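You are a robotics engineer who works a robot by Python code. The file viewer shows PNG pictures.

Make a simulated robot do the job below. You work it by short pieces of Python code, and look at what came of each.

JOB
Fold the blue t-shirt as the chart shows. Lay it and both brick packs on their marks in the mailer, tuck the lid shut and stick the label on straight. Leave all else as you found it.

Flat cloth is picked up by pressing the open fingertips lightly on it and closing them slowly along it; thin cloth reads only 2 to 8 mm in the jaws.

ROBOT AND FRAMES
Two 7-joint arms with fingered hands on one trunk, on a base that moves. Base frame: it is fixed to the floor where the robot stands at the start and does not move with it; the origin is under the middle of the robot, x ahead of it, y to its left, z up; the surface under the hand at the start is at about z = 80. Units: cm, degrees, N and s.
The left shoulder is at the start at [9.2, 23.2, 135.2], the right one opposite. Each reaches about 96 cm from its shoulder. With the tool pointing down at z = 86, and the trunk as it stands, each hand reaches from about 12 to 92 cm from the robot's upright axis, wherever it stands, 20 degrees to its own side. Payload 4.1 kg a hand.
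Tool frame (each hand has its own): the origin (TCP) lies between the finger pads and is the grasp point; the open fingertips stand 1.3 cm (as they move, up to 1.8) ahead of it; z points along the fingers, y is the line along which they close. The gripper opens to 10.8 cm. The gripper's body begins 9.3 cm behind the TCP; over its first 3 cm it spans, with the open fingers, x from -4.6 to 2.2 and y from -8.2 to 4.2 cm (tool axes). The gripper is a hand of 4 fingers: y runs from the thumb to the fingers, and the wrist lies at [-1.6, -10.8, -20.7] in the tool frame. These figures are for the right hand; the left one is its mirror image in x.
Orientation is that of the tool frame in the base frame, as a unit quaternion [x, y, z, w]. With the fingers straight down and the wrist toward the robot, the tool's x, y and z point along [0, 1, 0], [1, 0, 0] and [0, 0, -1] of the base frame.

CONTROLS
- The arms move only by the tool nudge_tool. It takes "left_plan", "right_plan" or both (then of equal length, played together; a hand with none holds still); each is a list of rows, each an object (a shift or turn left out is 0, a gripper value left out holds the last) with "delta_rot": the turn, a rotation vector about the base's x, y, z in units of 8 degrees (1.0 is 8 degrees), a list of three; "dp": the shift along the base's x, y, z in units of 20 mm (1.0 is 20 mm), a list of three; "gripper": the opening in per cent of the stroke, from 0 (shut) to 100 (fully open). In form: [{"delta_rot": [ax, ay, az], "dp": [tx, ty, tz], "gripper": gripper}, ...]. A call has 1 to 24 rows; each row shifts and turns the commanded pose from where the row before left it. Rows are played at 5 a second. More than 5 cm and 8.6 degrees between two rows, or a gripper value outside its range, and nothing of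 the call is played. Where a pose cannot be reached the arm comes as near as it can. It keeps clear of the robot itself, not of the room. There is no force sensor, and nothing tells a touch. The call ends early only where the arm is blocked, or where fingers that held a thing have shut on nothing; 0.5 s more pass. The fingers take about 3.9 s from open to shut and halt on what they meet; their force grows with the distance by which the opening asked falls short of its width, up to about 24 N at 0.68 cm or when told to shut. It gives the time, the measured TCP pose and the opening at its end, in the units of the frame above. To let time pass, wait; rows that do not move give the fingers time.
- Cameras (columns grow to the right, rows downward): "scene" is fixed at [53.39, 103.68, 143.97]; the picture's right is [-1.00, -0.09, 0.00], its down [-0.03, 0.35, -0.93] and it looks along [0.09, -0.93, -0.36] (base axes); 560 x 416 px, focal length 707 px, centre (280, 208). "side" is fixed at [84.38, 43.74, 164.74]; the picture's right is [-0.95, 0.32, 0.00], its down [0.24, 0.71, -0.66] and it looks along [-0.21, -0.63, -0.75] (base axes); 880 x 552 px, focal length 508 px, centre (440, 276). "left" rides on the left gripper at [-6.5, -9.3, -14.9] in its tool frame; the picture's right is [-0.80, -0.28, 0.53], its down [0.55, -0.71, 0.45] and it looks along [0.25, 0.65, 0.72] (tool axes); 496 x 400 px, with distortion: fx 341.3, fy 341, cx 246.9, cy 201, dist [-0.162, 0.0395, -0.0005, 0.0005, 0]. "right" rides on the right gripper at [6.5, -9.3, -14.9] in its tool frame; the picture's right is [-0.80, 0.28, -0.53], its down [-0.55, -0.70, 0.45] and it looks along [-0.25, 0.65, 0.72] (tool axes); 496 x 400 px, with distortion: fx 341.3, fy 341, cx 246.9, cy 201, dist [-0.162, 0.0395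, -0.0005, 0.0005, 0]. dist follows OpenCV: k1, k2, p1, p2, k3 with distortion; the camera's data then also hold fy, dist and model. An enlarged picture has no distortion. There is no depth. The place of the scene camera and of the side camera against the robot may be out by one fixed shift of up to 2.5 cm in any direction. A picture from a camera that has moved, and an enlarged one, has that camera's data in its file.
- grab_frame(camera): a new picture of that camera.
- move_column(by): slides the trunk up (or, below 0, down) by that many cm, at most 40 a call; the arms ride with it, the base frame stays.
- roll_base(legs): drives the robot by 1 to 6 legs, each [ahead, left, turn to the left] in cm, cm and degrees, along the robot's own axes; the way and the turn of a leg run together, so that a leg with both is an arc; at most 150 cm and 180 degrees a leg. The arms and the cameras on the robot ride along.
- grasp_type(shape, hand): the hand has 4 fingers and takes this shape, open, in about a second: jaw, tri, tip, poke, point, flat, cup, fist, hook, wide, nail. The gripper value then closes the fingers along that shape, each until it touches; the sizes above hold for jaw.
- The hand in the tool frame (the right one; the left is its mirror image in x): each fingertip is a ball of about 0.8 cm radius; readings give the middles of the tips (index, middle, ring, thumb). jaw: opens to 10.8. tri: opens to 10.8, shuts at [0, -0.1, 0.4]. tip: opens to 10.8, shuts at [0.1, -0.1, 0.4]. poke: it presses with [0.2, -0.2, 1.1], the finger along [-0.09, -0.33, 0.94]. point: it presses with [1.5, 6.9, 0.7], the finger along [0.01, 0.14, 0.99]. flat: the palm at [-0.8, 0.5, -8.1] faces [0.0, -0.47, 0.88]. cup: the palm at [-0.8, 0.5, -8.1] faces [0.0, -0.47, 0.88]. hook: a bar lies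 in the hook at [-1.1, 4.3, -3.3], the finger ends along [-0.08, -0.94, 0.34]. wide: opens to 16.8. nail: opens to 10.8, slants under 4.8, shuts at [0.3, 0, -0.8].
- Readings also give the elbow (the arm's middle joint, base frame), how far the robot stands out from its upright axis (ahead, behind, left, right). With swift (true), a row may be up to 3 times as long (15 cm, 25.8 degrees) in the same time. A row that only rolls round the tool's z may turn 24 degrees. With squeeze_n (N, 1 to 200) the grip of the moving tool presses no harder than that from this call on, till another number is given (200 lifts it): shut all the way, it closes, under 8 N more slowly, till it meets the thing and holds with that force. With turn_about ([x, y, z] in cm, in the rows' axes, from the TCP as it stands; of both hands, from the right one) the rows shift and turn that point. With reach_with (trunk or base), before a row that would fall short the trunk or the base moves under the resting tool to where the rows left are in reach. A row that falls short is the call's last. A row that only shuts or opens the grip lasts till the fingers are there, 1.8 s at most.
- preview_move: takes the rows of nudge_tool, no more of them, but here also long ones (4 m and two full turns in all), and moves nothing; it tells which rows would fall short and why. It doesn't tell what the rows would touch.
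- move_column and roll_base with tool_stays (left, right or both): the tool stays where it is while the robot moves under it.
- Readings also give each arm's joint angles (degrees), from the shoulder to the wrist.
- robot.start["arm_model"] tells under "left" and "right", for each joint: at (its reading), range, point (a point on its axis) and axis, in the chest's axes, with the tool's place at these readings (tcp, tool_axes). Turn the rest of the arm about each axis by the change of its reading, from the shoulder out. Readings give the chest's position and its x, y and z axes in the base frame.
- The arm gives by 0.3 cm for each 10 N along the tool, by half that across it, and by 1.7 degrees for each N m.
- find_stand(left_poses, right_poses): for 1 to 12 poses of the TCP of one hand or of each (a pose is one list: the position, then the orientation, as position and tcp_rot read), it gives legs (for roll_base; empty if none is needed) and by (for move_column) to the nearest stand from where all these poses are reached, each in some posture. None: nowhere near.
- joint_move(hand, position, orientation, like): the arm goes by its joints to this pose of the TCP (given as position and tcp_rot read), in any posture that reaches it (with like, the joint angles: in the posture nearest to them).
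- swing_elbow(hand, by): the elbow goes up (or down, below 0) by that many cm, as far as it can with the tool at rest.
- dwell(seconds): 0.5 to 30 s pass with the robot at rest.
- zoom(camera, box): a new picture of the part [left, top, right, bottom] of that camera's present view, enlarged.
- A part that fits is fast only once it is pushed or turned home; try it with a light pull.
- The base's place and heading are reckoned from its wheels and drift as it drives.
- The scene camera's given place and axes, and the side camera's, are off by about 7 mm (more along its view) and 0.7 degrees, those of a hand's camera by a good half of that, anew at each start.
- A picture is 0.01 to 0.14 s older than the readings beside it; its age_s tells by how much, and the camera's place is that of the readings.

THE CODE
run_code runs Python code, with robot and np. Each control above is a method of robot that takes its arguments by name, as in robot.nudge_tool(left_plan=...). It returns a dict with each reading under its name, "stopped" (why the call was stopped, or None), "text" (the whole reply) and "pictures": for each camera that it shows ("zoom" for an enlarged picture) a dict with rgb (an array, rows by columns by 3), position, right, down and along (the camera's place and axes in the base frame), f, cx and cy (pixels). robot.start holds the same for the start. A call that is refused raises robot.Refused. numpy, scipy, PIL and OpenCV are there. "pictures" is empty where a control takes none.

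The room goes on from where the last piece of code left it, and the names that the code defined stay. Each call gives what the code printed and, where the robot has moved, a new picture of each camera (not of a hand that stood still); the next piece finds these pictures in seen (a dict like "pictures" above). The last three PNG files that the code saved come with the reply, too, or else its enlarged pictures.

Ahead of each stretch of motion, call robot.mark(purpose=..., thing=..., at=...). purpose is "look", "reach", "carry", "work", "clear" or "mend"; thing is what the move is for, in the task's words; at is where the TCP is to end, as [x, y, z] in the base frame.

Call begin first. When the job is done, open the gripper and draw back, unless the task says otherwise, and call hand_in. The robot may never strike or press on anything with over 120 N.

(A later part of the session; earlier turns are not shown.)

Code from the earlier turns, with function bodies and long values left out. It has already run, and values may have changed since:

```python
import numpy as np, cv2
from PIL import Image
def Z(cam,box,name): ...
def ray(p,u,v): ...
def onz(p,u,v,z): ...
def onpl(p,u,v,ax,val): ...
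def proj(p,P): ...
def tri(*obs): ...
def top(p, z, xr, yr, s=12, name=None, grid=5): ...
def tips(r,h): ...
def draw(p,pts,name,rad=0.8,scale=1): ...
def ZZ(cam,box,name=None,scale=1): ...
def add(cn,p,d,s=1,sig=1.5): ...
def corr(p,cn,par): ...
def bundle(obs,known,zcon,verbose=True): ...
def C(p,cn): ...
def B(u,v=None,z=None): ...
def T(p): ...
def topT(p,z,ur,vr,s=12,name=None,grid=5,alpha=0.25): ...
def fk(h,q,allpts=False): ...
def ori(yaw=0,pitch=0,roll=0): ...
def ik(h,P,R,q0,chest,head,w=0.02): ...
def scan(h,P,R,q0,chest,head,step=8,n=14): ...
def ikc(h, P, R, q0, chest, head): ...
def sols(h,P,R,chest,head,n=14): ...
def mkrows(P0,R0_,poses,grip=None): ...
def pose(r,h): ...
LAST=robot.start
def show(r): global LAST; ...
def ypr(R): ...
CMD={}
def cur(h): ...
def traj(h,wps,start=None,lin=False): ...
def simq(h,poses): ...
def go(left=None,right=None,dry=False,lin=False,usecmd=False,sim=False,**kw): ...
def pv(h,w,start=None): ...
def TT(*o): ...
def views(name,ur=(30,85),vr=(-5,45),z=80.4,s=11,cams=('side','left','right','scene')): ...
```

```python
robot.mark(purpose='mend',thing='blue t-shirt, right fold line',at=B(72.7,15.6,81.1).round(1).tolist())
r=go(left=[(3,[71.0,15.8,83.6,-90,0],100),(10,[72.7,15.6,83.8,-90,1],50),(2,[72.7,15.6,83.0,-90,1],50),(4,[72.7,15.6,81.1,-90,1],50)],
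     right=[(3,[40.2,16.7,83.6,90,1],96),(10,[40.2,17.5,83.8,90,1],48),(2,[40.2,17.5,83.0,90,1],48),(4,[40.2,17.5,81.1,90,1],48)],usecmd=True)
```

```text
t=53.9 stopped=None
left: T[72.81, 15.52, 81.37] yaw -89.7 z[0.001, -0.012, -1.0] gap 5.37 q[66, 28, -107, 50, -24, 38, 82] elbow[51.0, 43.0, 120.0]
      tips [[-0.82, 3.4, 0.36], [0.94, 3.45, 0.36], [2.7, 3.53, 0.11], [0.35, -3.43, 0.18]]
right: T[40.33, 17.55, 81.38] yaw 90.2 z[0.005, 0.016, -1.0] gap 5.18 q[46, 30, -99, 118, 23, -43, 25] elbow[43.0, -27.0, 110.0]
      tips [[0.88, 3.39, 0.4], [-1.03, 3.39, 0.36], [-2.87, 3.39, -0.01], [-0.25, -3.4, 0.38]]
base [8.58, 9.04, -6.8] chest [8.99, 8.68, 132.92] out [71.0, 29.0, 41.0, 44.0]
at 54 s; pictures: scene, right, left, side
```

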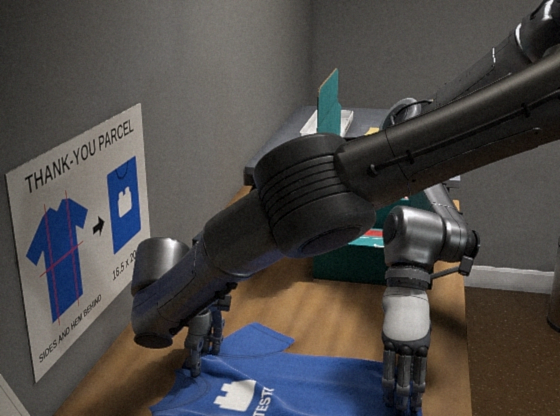

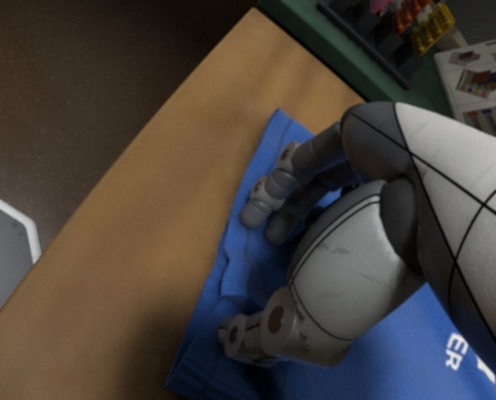

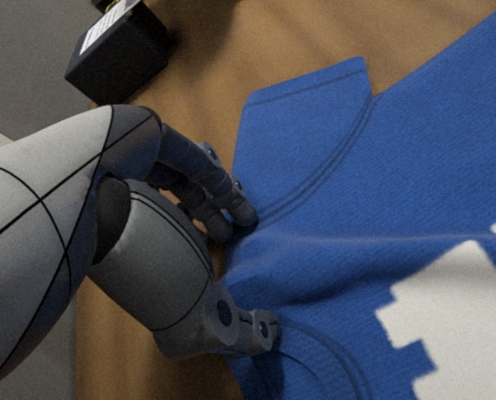

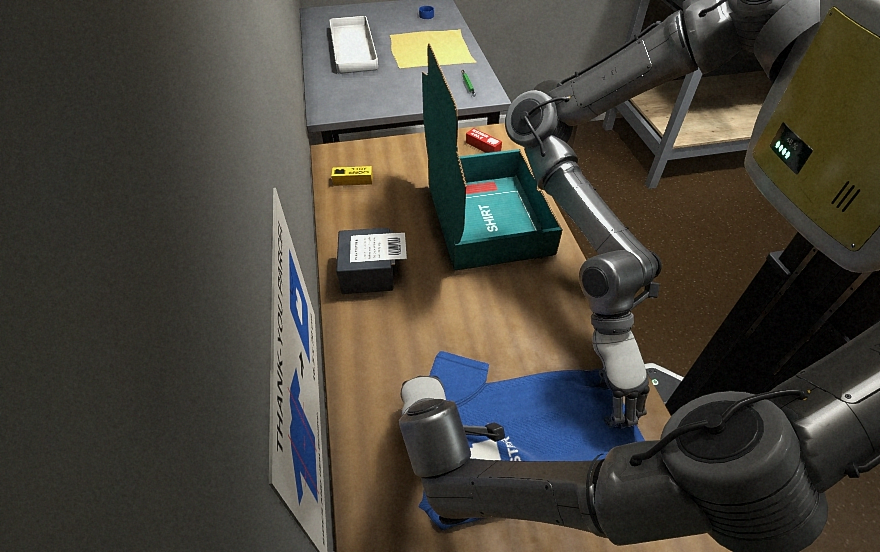

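```python
print('hem corner',T(onz(C(seen['right'],'right'),165,385,80.3)).round(2))
robot.mark(purpose='work',thing='blue t-shirt, right side fold',at=B(72.7,15.6,81.3).round(1).tolist())
r=go(left=[(14,[72.7,15.9,81.1,-90,1.5],0),(2,[72.7,15.9,81.1,-90,1.5],0)],
     right=[(14,[40.2,17.7,81.1,90,1.5],0),(2,[40.2,17.7,81.1,90,1.5],0)],usecmd=True,lin=True)
z1=ZZ('right',[160,190,330,350],'z1',2)
z2=ZZ('left',[190,130,420,340],'z2',2)
z3=ZZ('side',[420,340,680,500],'z3')
```

```text
hem corner [38.83 10.84 80.3 ]
t=59.9 stopped=None
left: T[72.84, 15.81, 81.36] yaw -89.8 z[-0.0, -0.026, -1.0] gap 0.81 q[66, 29, -107, 50, -23, 39, 81] elbow[50.0, 43.0, 120.0]
      tips [[-0.77, 1.07, 0.38], [0.95, 1.1, 0.29], [2.75, 0.8, 0.08], [-0.19, -0.51, 0.14]]
right: T[40.31, 17.58, 81.31] yaw 90.2 z[0.002, 0.03, -1.0] gap 0.78 q[46, 30, -99, 117, 22, -42, 25] elbow[43.0, -27.0, 109.0]
      tips [[0.87, 1.18, 0.46], [-0.98, 1.21, 0.4], [-2.67, 0.77, 0.05], [0.19, -0.42, 0.2]]
base [8.58, 9.04, -6.8] chest [8.99, 8.66, 132.9] out [71.0, 29.0, 41.0, 44.0]
at 60 s; pictures: scene, right, left, side, z1.png, z2.png, z3.png
```

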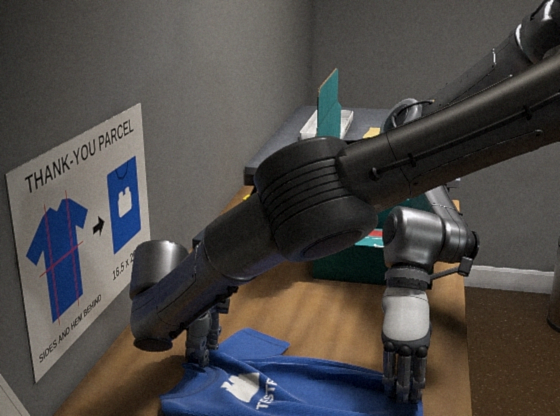

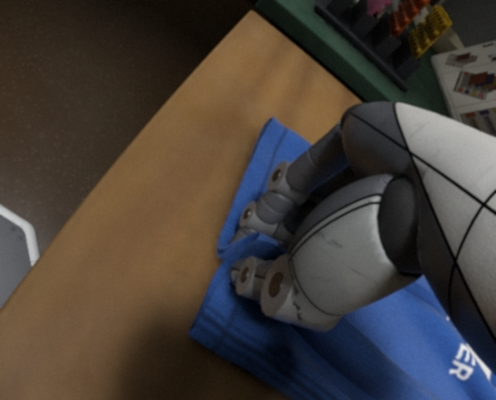

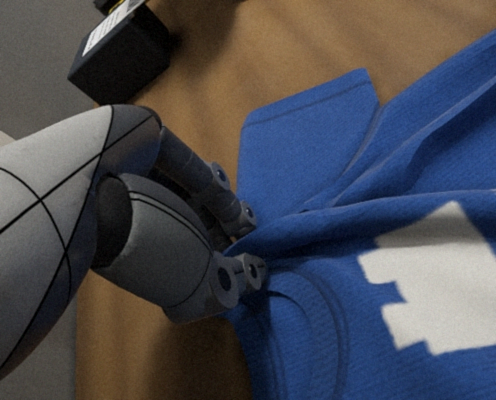

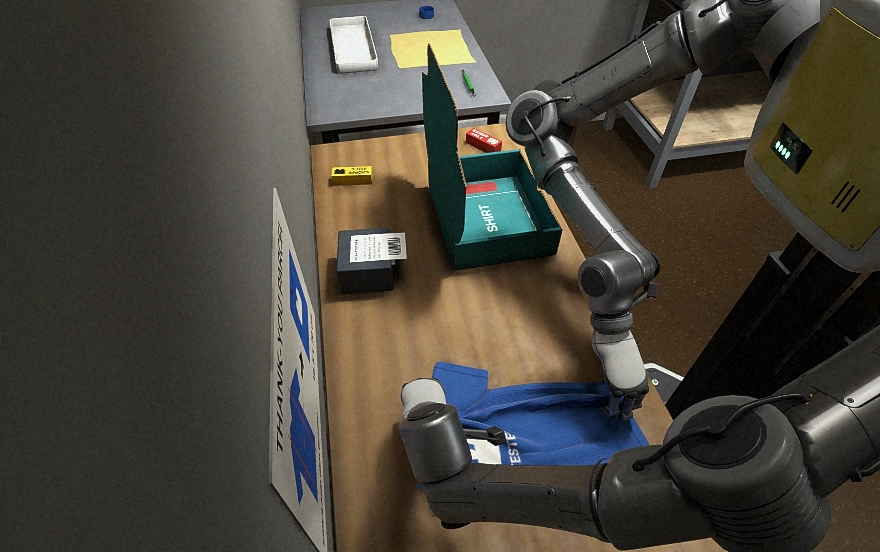

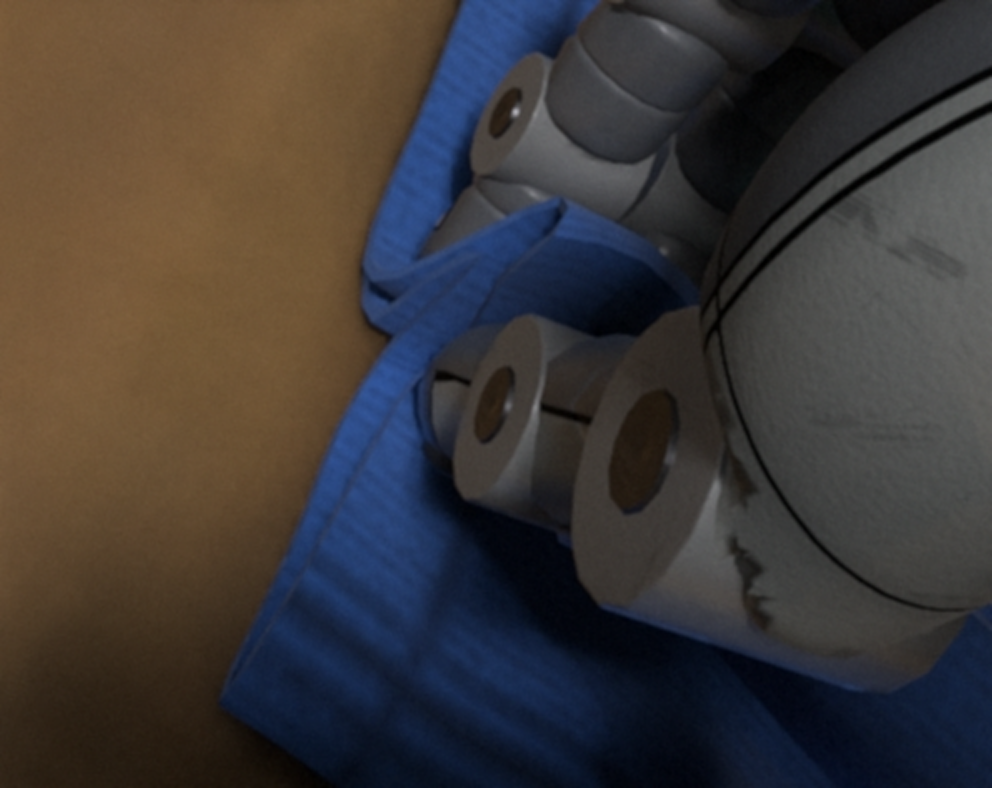

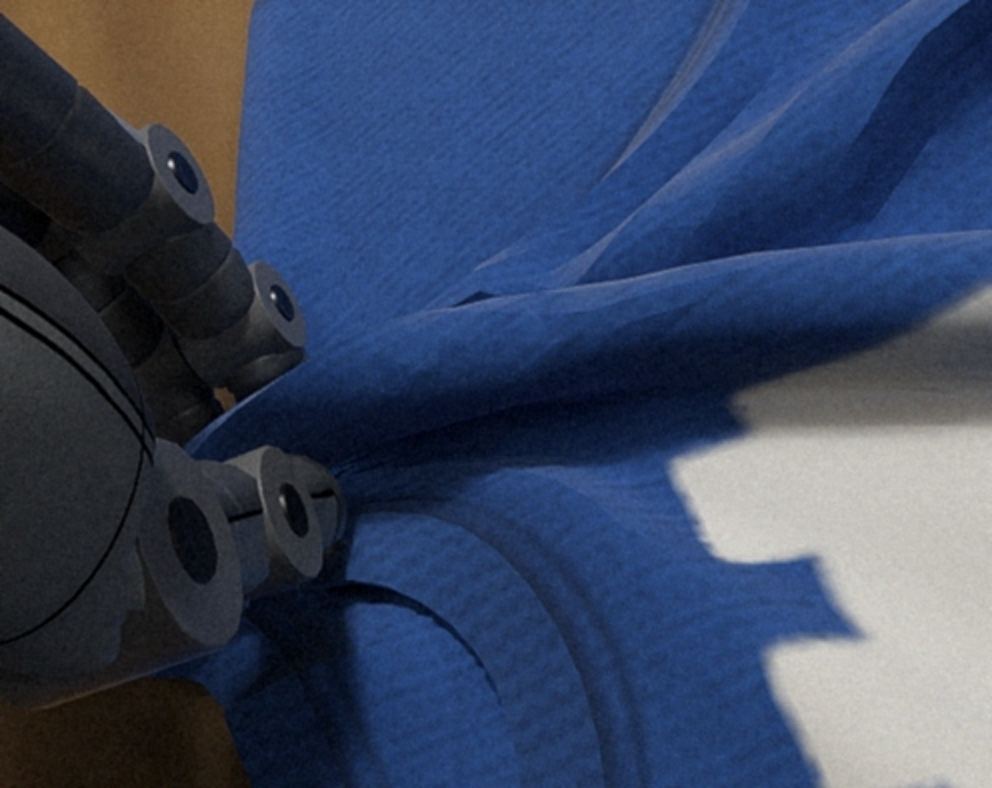

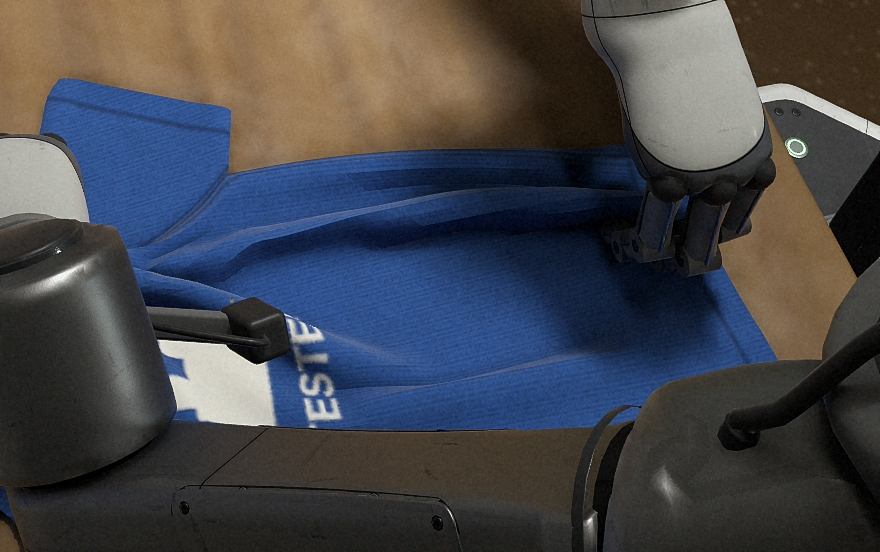

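```python
print('left fold at hem',[T(onz(C(seen['right'],'right'),272,117,z)).round(2) for z in(80.4,81.2)])
robot.mark(purpose='work',thing='blue t-shirt, right side fold',at=B(73.4,28.5,93.8).round(1).tolist())
r=go(left=[(5,[73.1,17.3,85,-90,0],None),(6,[73.4,21.5,90,-90,0],None),(7,[73.4,28.5,93.8,-90,-6],None)],
     right=[(5,[39.9,19,85,90,0],None),(6,[39.7,23,90,90,0],None),(7,[39.7,29.7,93.8,90,6],None)],usecmd=True)
z1=ZZ('right',[100,150,496,400],'z1',2)
z3=ZZ('scene',[140,230,460,416],'z3',2)
```

```text
left fold at hem [array([38.54, 32.37, 80.4 ]), array([38.29, 31.1 , 81.2 ])]
t=64.7 stopped=None
left: T[73.5, 28.43, 93.88] yaw -90.1 z[-0.002, 0.102, -0.995] gap 0.62 q[79, 48, -112, 67, -30, 44, 89] elbow[50.0, 52.0, 132.0]
      tips [[-0.89, 1.08, 0.38], [0.95, 1.1, 0.29], [2.7, 0.62, 0.0], [-0.19, -0.51, 0.14]]
right: T[39.82, 29.68, 93.81] yaw 90.2 z[-0.001, 0.104, -0.995] gap 0.38 q[56, 17, -91, 121, 30, -53, 34] elbow[48.0, -17.0, 112.0]
      tips [[0.95, 1.21, 0.41], [-1.0, 1.04, 0.42], [-2.69, 0.49, -0.07], [0.19, -0.42, 0.2]]
base [8.58, 9.04, -6.8] chest [9.14, 8.79, 132.85] out [73.0, 29.0, 50.0, 34.0]
at 66 s; pictures: scene, right, left, side, z1.png, z3.png
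```

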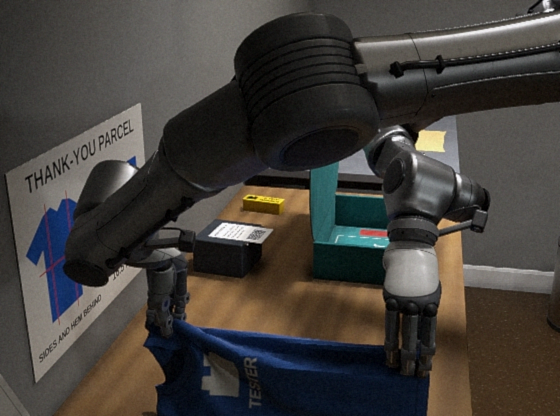

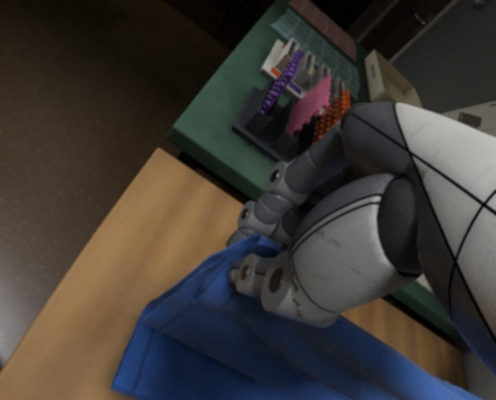

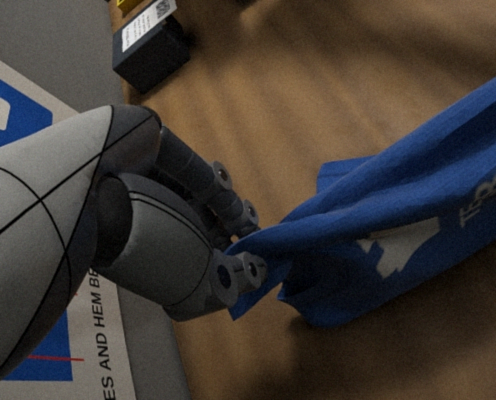

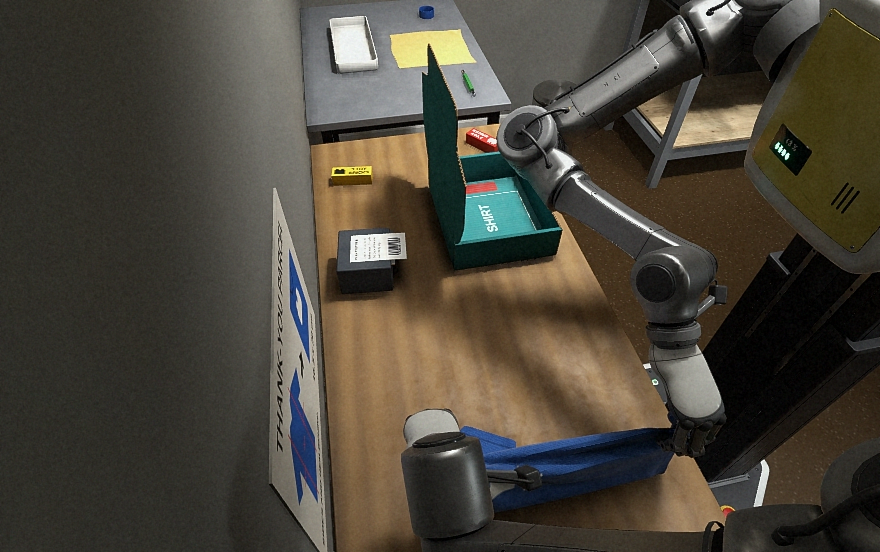

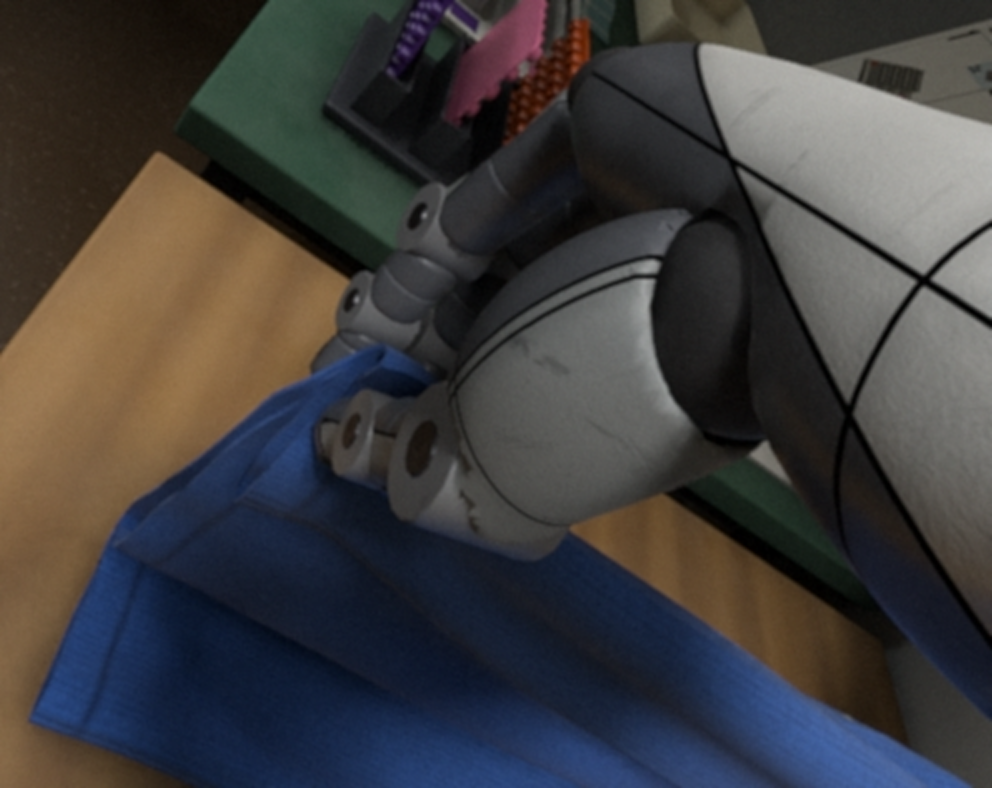

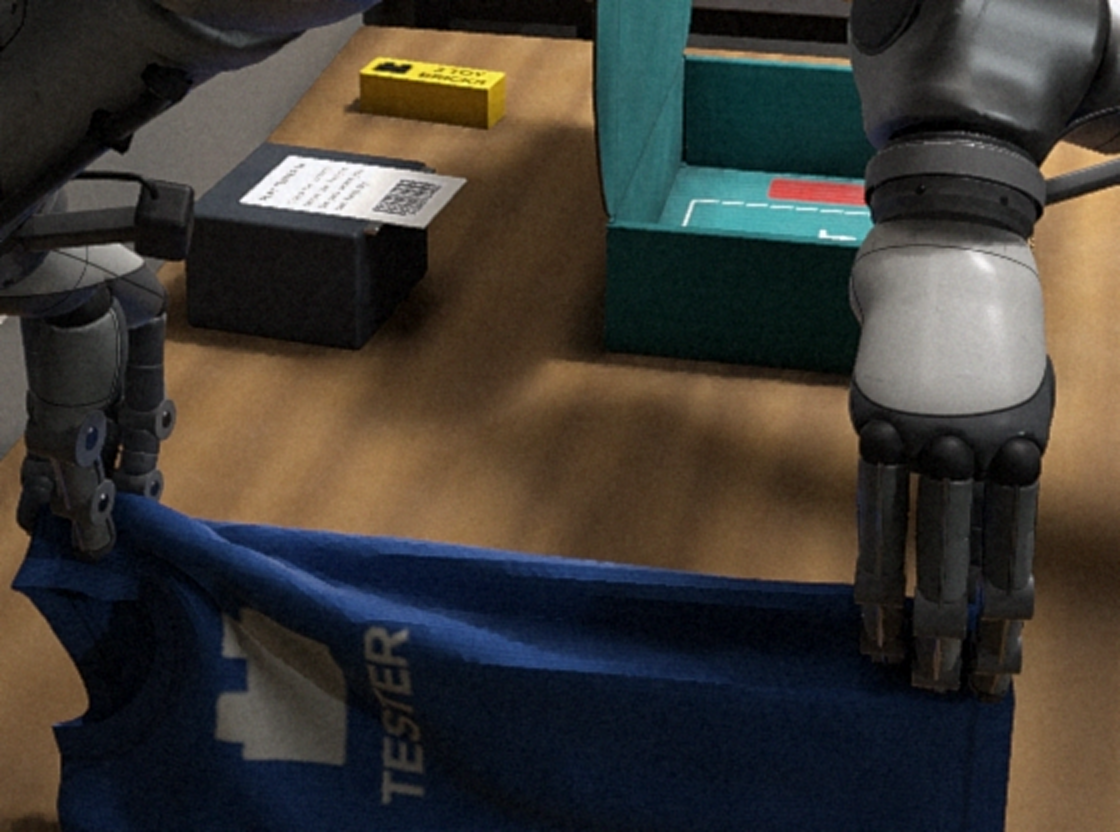

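```python
z1=ZZ('left',[210,60,496,340],'z1',2)
z2=ZZ('side',[440,390,720,540],'z2')
b=C(z2,'side');l=C(seen['left'],'left');s_=C(seen['side'],'side')
print(TT((l,323,163),(s_,466,427)))
print('flap hem corner',T(onz(C(seen['right'],'right'),112,387,80.2)).round(2))
rr=C(seen['right'],'right')
for P in([67.5,28,81],[60,28,85],[61.3,29,88]): print(proj(rr,B(P)).round(0),proj(l,B(P)).round(0))
```

```text
(array([67.24, 17.37, 81.5 ]), [0.08, 0.08])
flap hem corner [38.51 24.5  80.2 ]
[385. 453.] [380. 257.]
[368. 431.] [460. 187.]
[405. 419.] [454. 191.]
at 70 s; pictures: z1.png, z2.png
```

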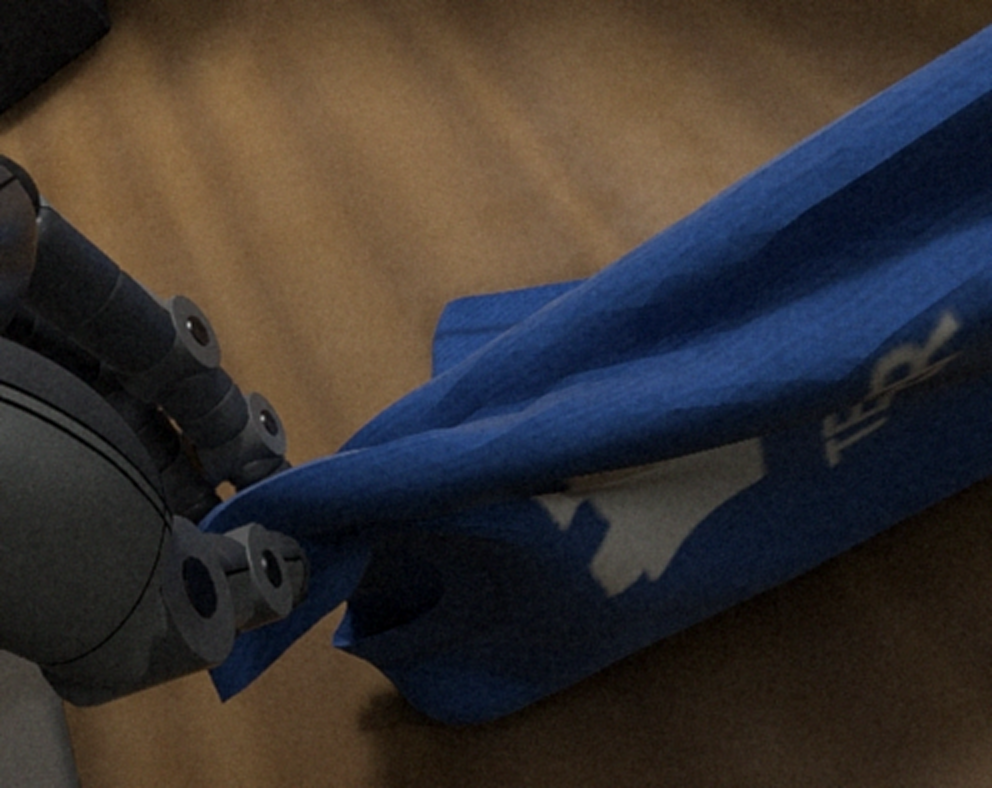

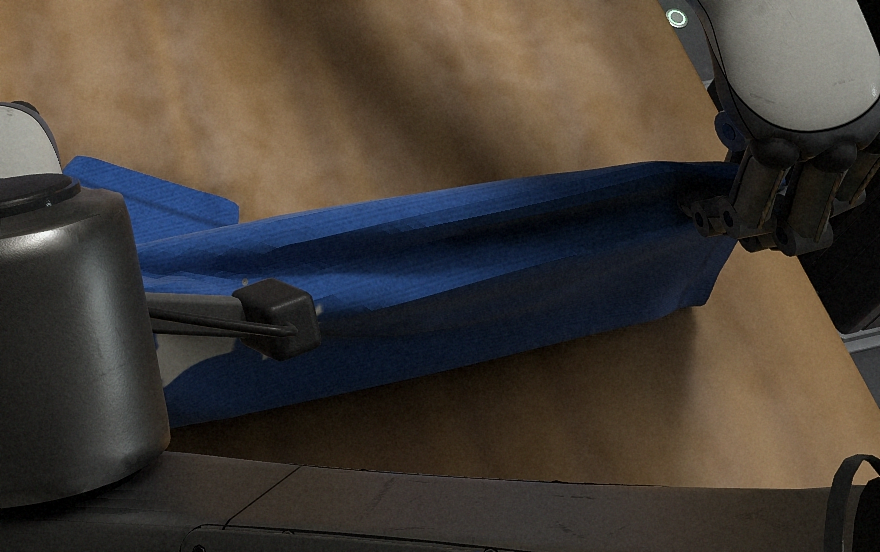

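```python
robot.mark(purpose='work',thing='blue t-shirt, right side fold',at=B(73.6,16.3,82.5).round(1).tolist())
path=[(3,29.0,94.9,12),(5,25,92.8,18),(5,20.5,88.3,23),(5,17.5,84.3,26),(4,16.3,82.5,28)]
kw=dict(left=[(n,[73.6,v,z,-90,-t],None) for n,v,z,t in path],right=[(n,[39.6,v+1.1,z,90,t],None) for n,v,z,t in path],usecmd=True)
for o in simq('right',traj('right',kw['right'],start=CMD['right'])[1])[3::6]: print(o)
r=go(**kw)
views('z1',ur=(33,83),vr=(2,42),s=12,z=81)
z2=ZZ('side',[400,370,680,552],'z2')
z3=ZZ('scene',[140,290,460,416],'z3',2)
```

```text
([51, 20, -90, 122, 24, -47, 32], [46.0, -19.0, 110.0], np.float64(0.0))
([42, 30, -91, 123, 17, -34, 27], [42.0, -27.0, 108.0], np.float64(0.0))
([34, 37, -92, 118, 14, -18, 21], [37.0, -32.0, 107.0], np.float64(0.0))
([31, 39, -92, 112, 13, -8, 17], [35.0, -33.0, 106.0], np.float64(0.0))
t=77.3 stopped=None
left: T[73.67, 16.24, 82.53] yaw -89.7 z[0.002, 0.469, -0.883] gap 0.46 q[81, 16, -129, 44, -38, 43, 112] elbow[54.0, 33.0, 126.0]
      tips [[-0.6, 1.19, 0.49], [0.99, 1.02, 0.27], [2.7, 0.48, -0.04], [-0.19, -0.51, 0.14]]
right: T[39.73, 17.33, 82.53] yaw 90.2 z[0.005, 0.471, -0.882] gap 0.24 q[31, 38, -92, 113, 13, -9, 17] elbow[35.0, -34.0, 106.0]
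      tips [[0.82, 1.13, 0.44], [-0.98, 1.1, 0.52], [-2.69, 0.49, -0.07], [0.18, -0.32, 0.15]]
base [8.58, 9.04, -6.8] chest [9.07, 8.58, 132.83] out [76.0, 29.0, 31.0, 51.0]
at 78 s; pictures: scene, right, left, side, z1.png, z2.png, z3.png
```

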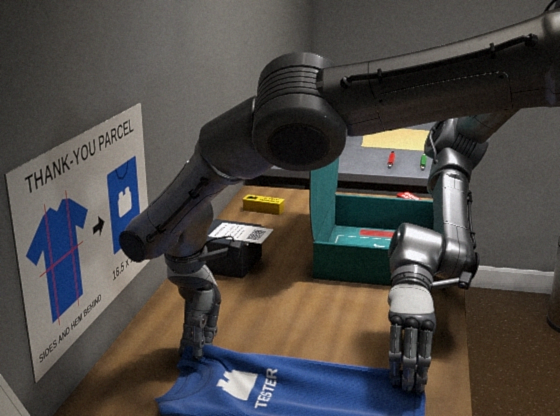

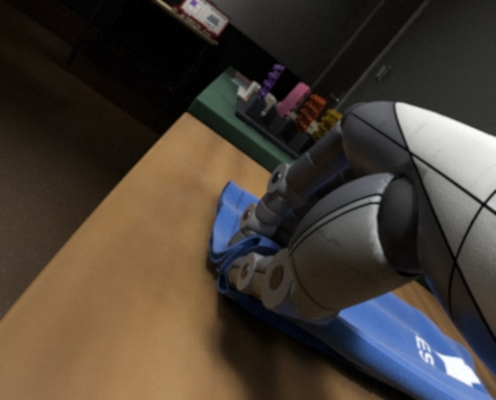

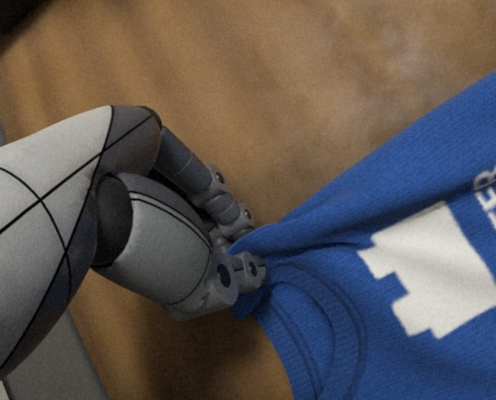

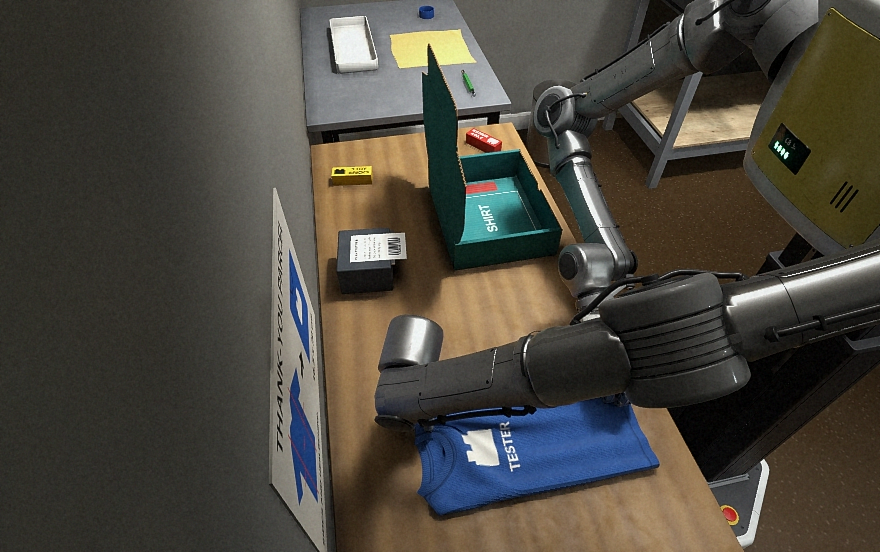

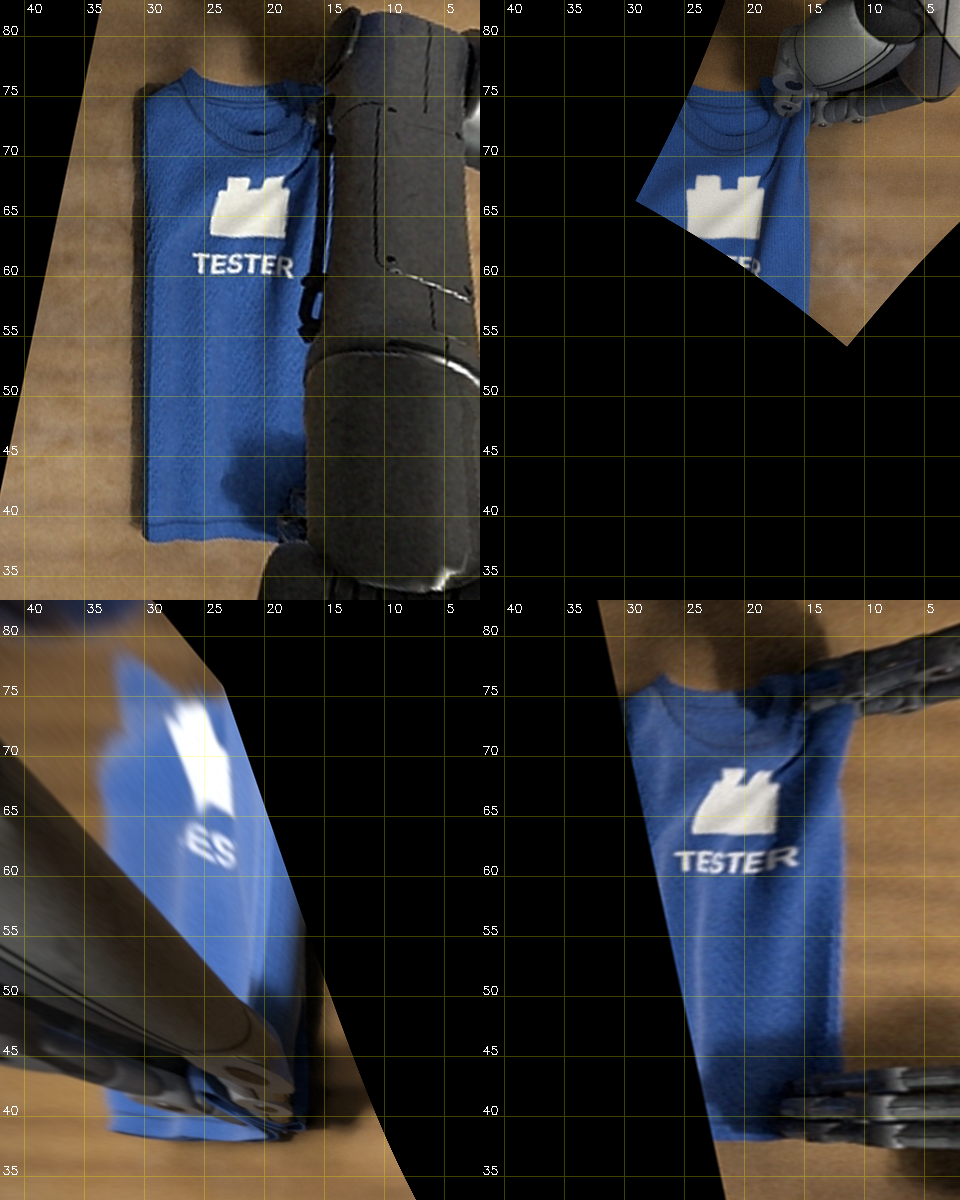

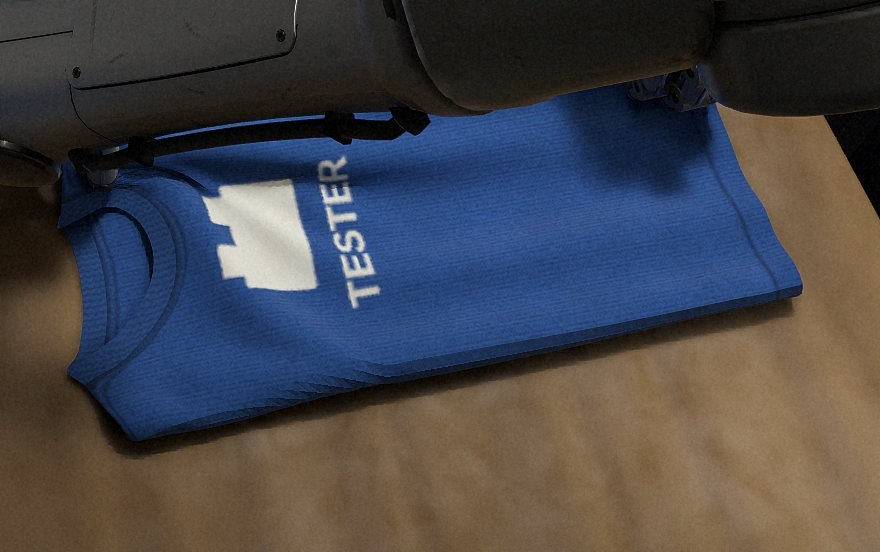

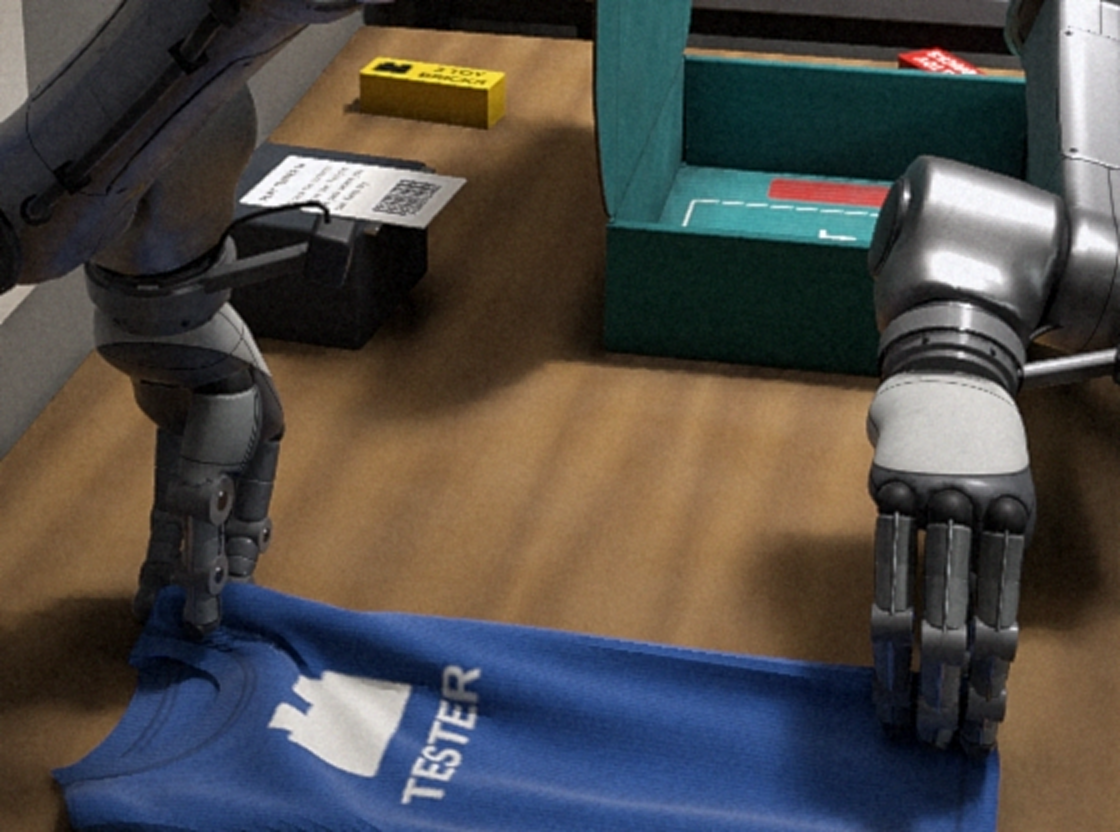

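```python
z1=ZZ('right',[170,170,350,350],'z1',2)
z2=ZZ('right',[280,270,496,400],'z2',2)
```

```text
at 78 s; pictures: z1.png, z2.png
```

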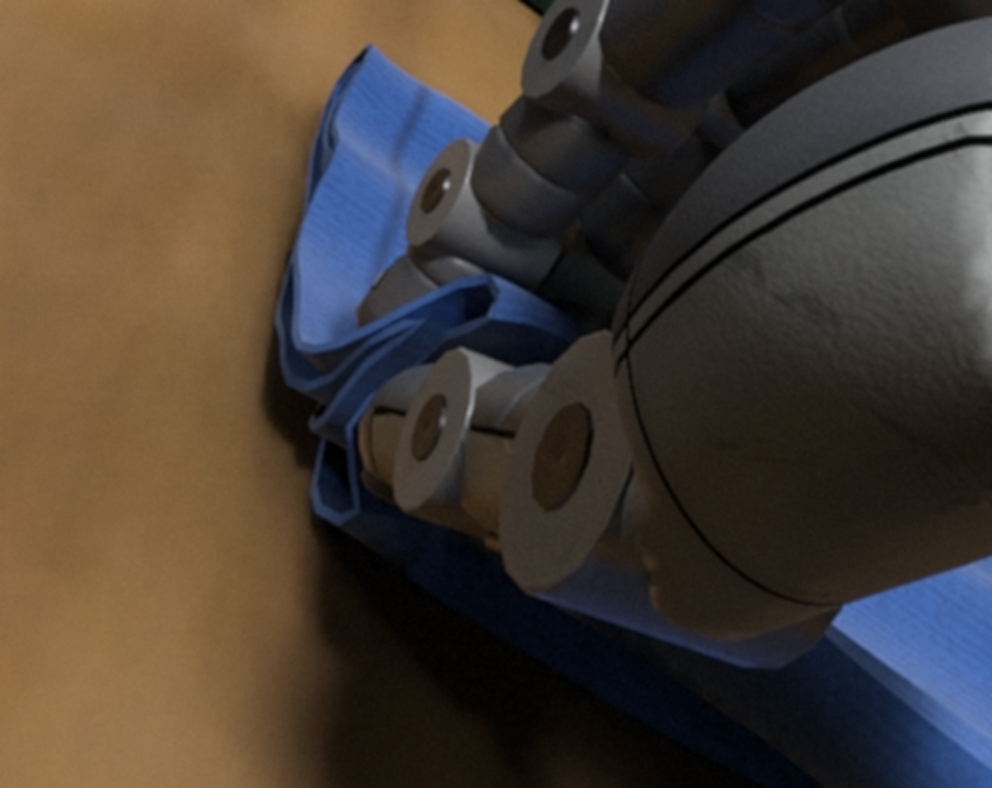

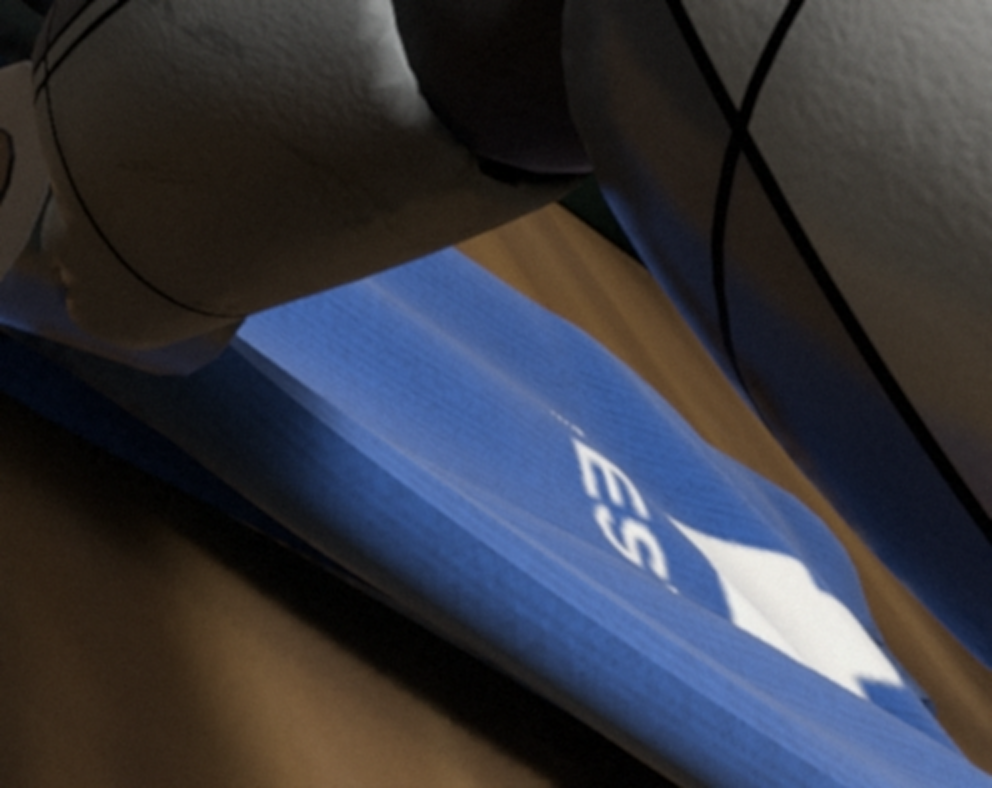

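```python
def onu(p,x,y,u):
    o,d=ray(p,x,y); o,d=T(o),T(d); return (o+d*(u-o[0])/d[0])
def onv(p,x,y,v):
    o,d=ray(p,x,y); o,d=T(o),T(d); return (o+d*(v-o[1])/d[1])
def onzT(p,x,y,z): return T(onz(p,x,y,z))
a=C(z1,'right')
for n,(x,y) in dict(apex=(488,285),loopend=(332,520),l2=(315,495),l3=(357,505),kink=(312,425),bodylow=(285,385),leftfold=(370,45),lflap=(308,200),thumbside=(345,420)).items():
    print(n,[onu(a,x/2,y/2,u).round(1)[1:].tolist() for u in(37.8,38.2,38.6)])
print(T(tips(LAST,'right')).round(1))
print([onzT(a,x/2,y/2,80.1).round(1) for x,y in((332,525),(500,630),(780,785))])
```

```text
apex [[14.5, 85.8], [15.5, 85.3], [16.6, 84.9]]
loopend [[13.4, 83.3], [14.4, 82.6], [15.3, 81.9]]
l2 [[14.2, 82.9], [15.2, 82.2], [16.2, 81.5]]
l3 [[13.2, 83.7], [14.2, 83.1], [15.1, 82.4]]
kink [[15.7, 82.6], [16.8, 81.9], [17.9, 81.2]]
bodylow [[17.4, 81.8], [18.7, 81.0], [20.0, 80.2]]
leftfold [[27.1, 82.9], [29.2, 82.2], [31.3, 81.5]]
lflap [[23.0, 81.5], [24.8, 80.7], [26.5, 79.9]]
thumbside [[15.0, 83.3], [16.1, 82.7], [17.1, 82.0]]
[[38.9 18.5 82.7]
 [40.7 18.5 82.6]
 [42.4 17.7 82.8]
 [39.6 17.1 82.2]]
[array([39.7, 17.8, 80.1]), array([42.6, 17.7, 80.1]), array([48. , 17.9, 80.1])]
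at 78 s; pictures: none, as the robot has not moved
```

```python
robot.mark(purpose='mend',thing='blue t-shirt, right flap at the hem',at=B(40.2,22.3,85.3).round(1).tolist())
r=go(right=[(4,[39.8,19,85,90,32],None),(5,[40.2,22.3,85.3,90,38],None)],usecmd=True)
z1=ZZ('right',[130,170,350,350],'z1',2)
a=C(z1,'right')
print(T(tips(LAST,'right')).round(1))
```

```text
t=80.5 stopped=None
left: T[73.67, 16.26, 82.52] yaw -89.7 z[0.002, 0.469, -0.883] gap 0.46 q[81, 16, -129, 44, -38, 43, 112] elbow[54.0, 33.0, 126.0]
      tips [[-0.6, 1.19, 0.49], [0.99, 1.02, 0.27], [2.7, 0.48, -0.04], [-0.19, -0.51, 0.14]]
right: T[40.32, 22.21, 85.31] yaw 90.3 z[0.003, 0.618, -0.786] gap 0.24 q[29, 33, -88, 109, 13, -1, 16] elbow[34.0, -31.0, 104.0]
      tips [[0.82, 1.13, 0.44], [-0.98, 1.1, 0.52], [-2.69, 0.49, -0.07], [0.18, -0.32, 0.15]]
base [8.58, 9.04, -6.8] chest [9.08, 8.61, 132.83] out [76.0, 29.0, 31.0, 48.0]
[[39.5 23.4 85.7]
 [41.3 23.4 85.6]
 [43.  22.6 85.7]
 [40.1 22.1 85. ]]
at 81 s; pictures: scene, right, side, z1.png
```

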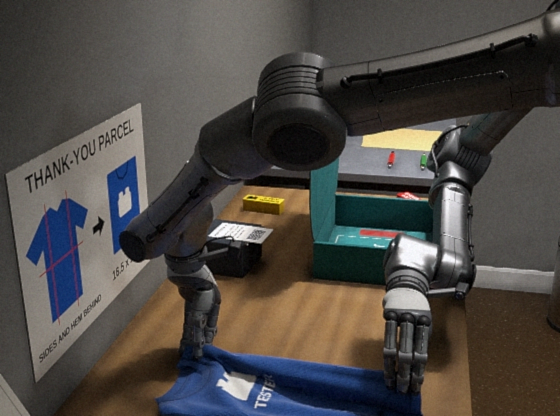

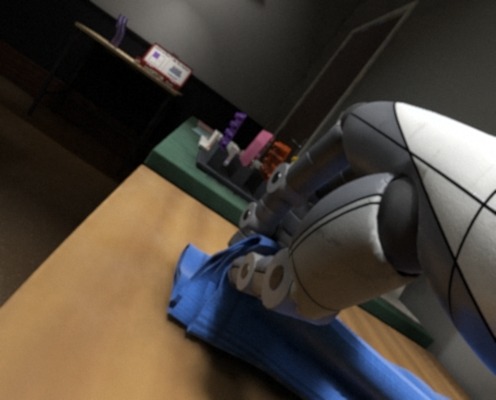

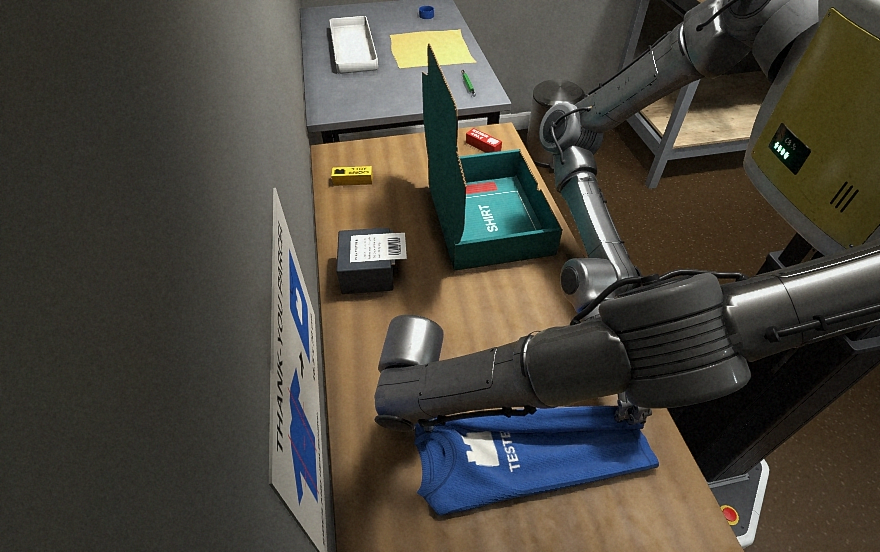

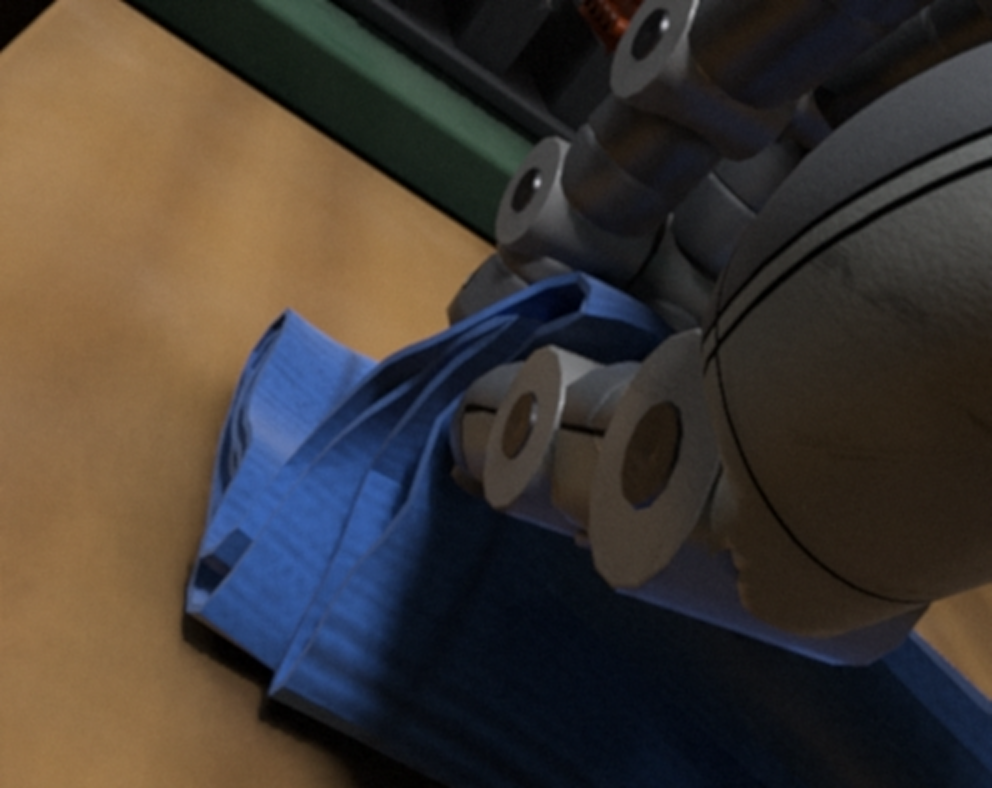

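```python
for n,(x,y) in dict(flapend=(272,692),belly=(190,610),leftfold=(287,312),apex=(580,278)).items():
    print(n,[onu(a,x/2,y/2,u).round(1)[1:].tolist() for u in(38.4,38.8,39.2)],onzT(a,x/2,y/2,80.3).round(1))
r=go(right=[(2,[40.15,21.6,84.3,90,40],None),(6,[39.9,17.8,83.7,90,40],None),(4,[39.7,16.2,82.4,90,36],None)],usecmd=True)
z1=ZZ('right',[130,170,350,350],'z1',2)
a=C(z1,'right')
```

```text
flapend [[18.5, 82.7], [19.6, 82.0], [20.6, 81.3]] [39.8 22.1 80.3]
belly [[22.9, 80.3], [24.3, 79.4], [25.8, 78.4]] [38.4 22.9 80.3]
leftfold [[29.8, 81.9], [31.8, 81.1], [33.9, 80.3]] [39.2 33.9 80.3]
apex [[18.9, 88.0], [20.0, 87.8], [21.1, 87.5]] [50.1 50.9 80.3]
t=83.8 stopped=None
left: T[73.67, 16.21, 82.51] yaw -89.7 z[0.002, 0.469, -0.883] gap 0.46 q[81, 16, -129, 44, -38, 43, 112] elbow[54.0, 33.0, 126.0]
      tips [[-0.6, 1.19, 0.49], [0.99, 1.02, 0.27], [2.7, 0.48, -0.04], [-0.19, -0.51, 0.14]]
right: T[39.78, 16.12, 82.36] yaw 90.1 z[0.002, 0.59, -0.807] gap 0.24 q[27, 40, -90, 109, 12, 4, 15] elbow[33.0, -35.0, 106.0]
      tips [[0.82, 1.13, 0.44], [-0.98, 1.1, 0.52], [-2.69, 0.49, -0.07], [0.18, -0.32, 0.15]]
base [8.58, 9.04, -6.8] chest [9.07, 8.56, 132.83] out [76.0, 29.0, 31.0, 52.0]
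at 84 s; pictures: scene, right, side, z1.png
```

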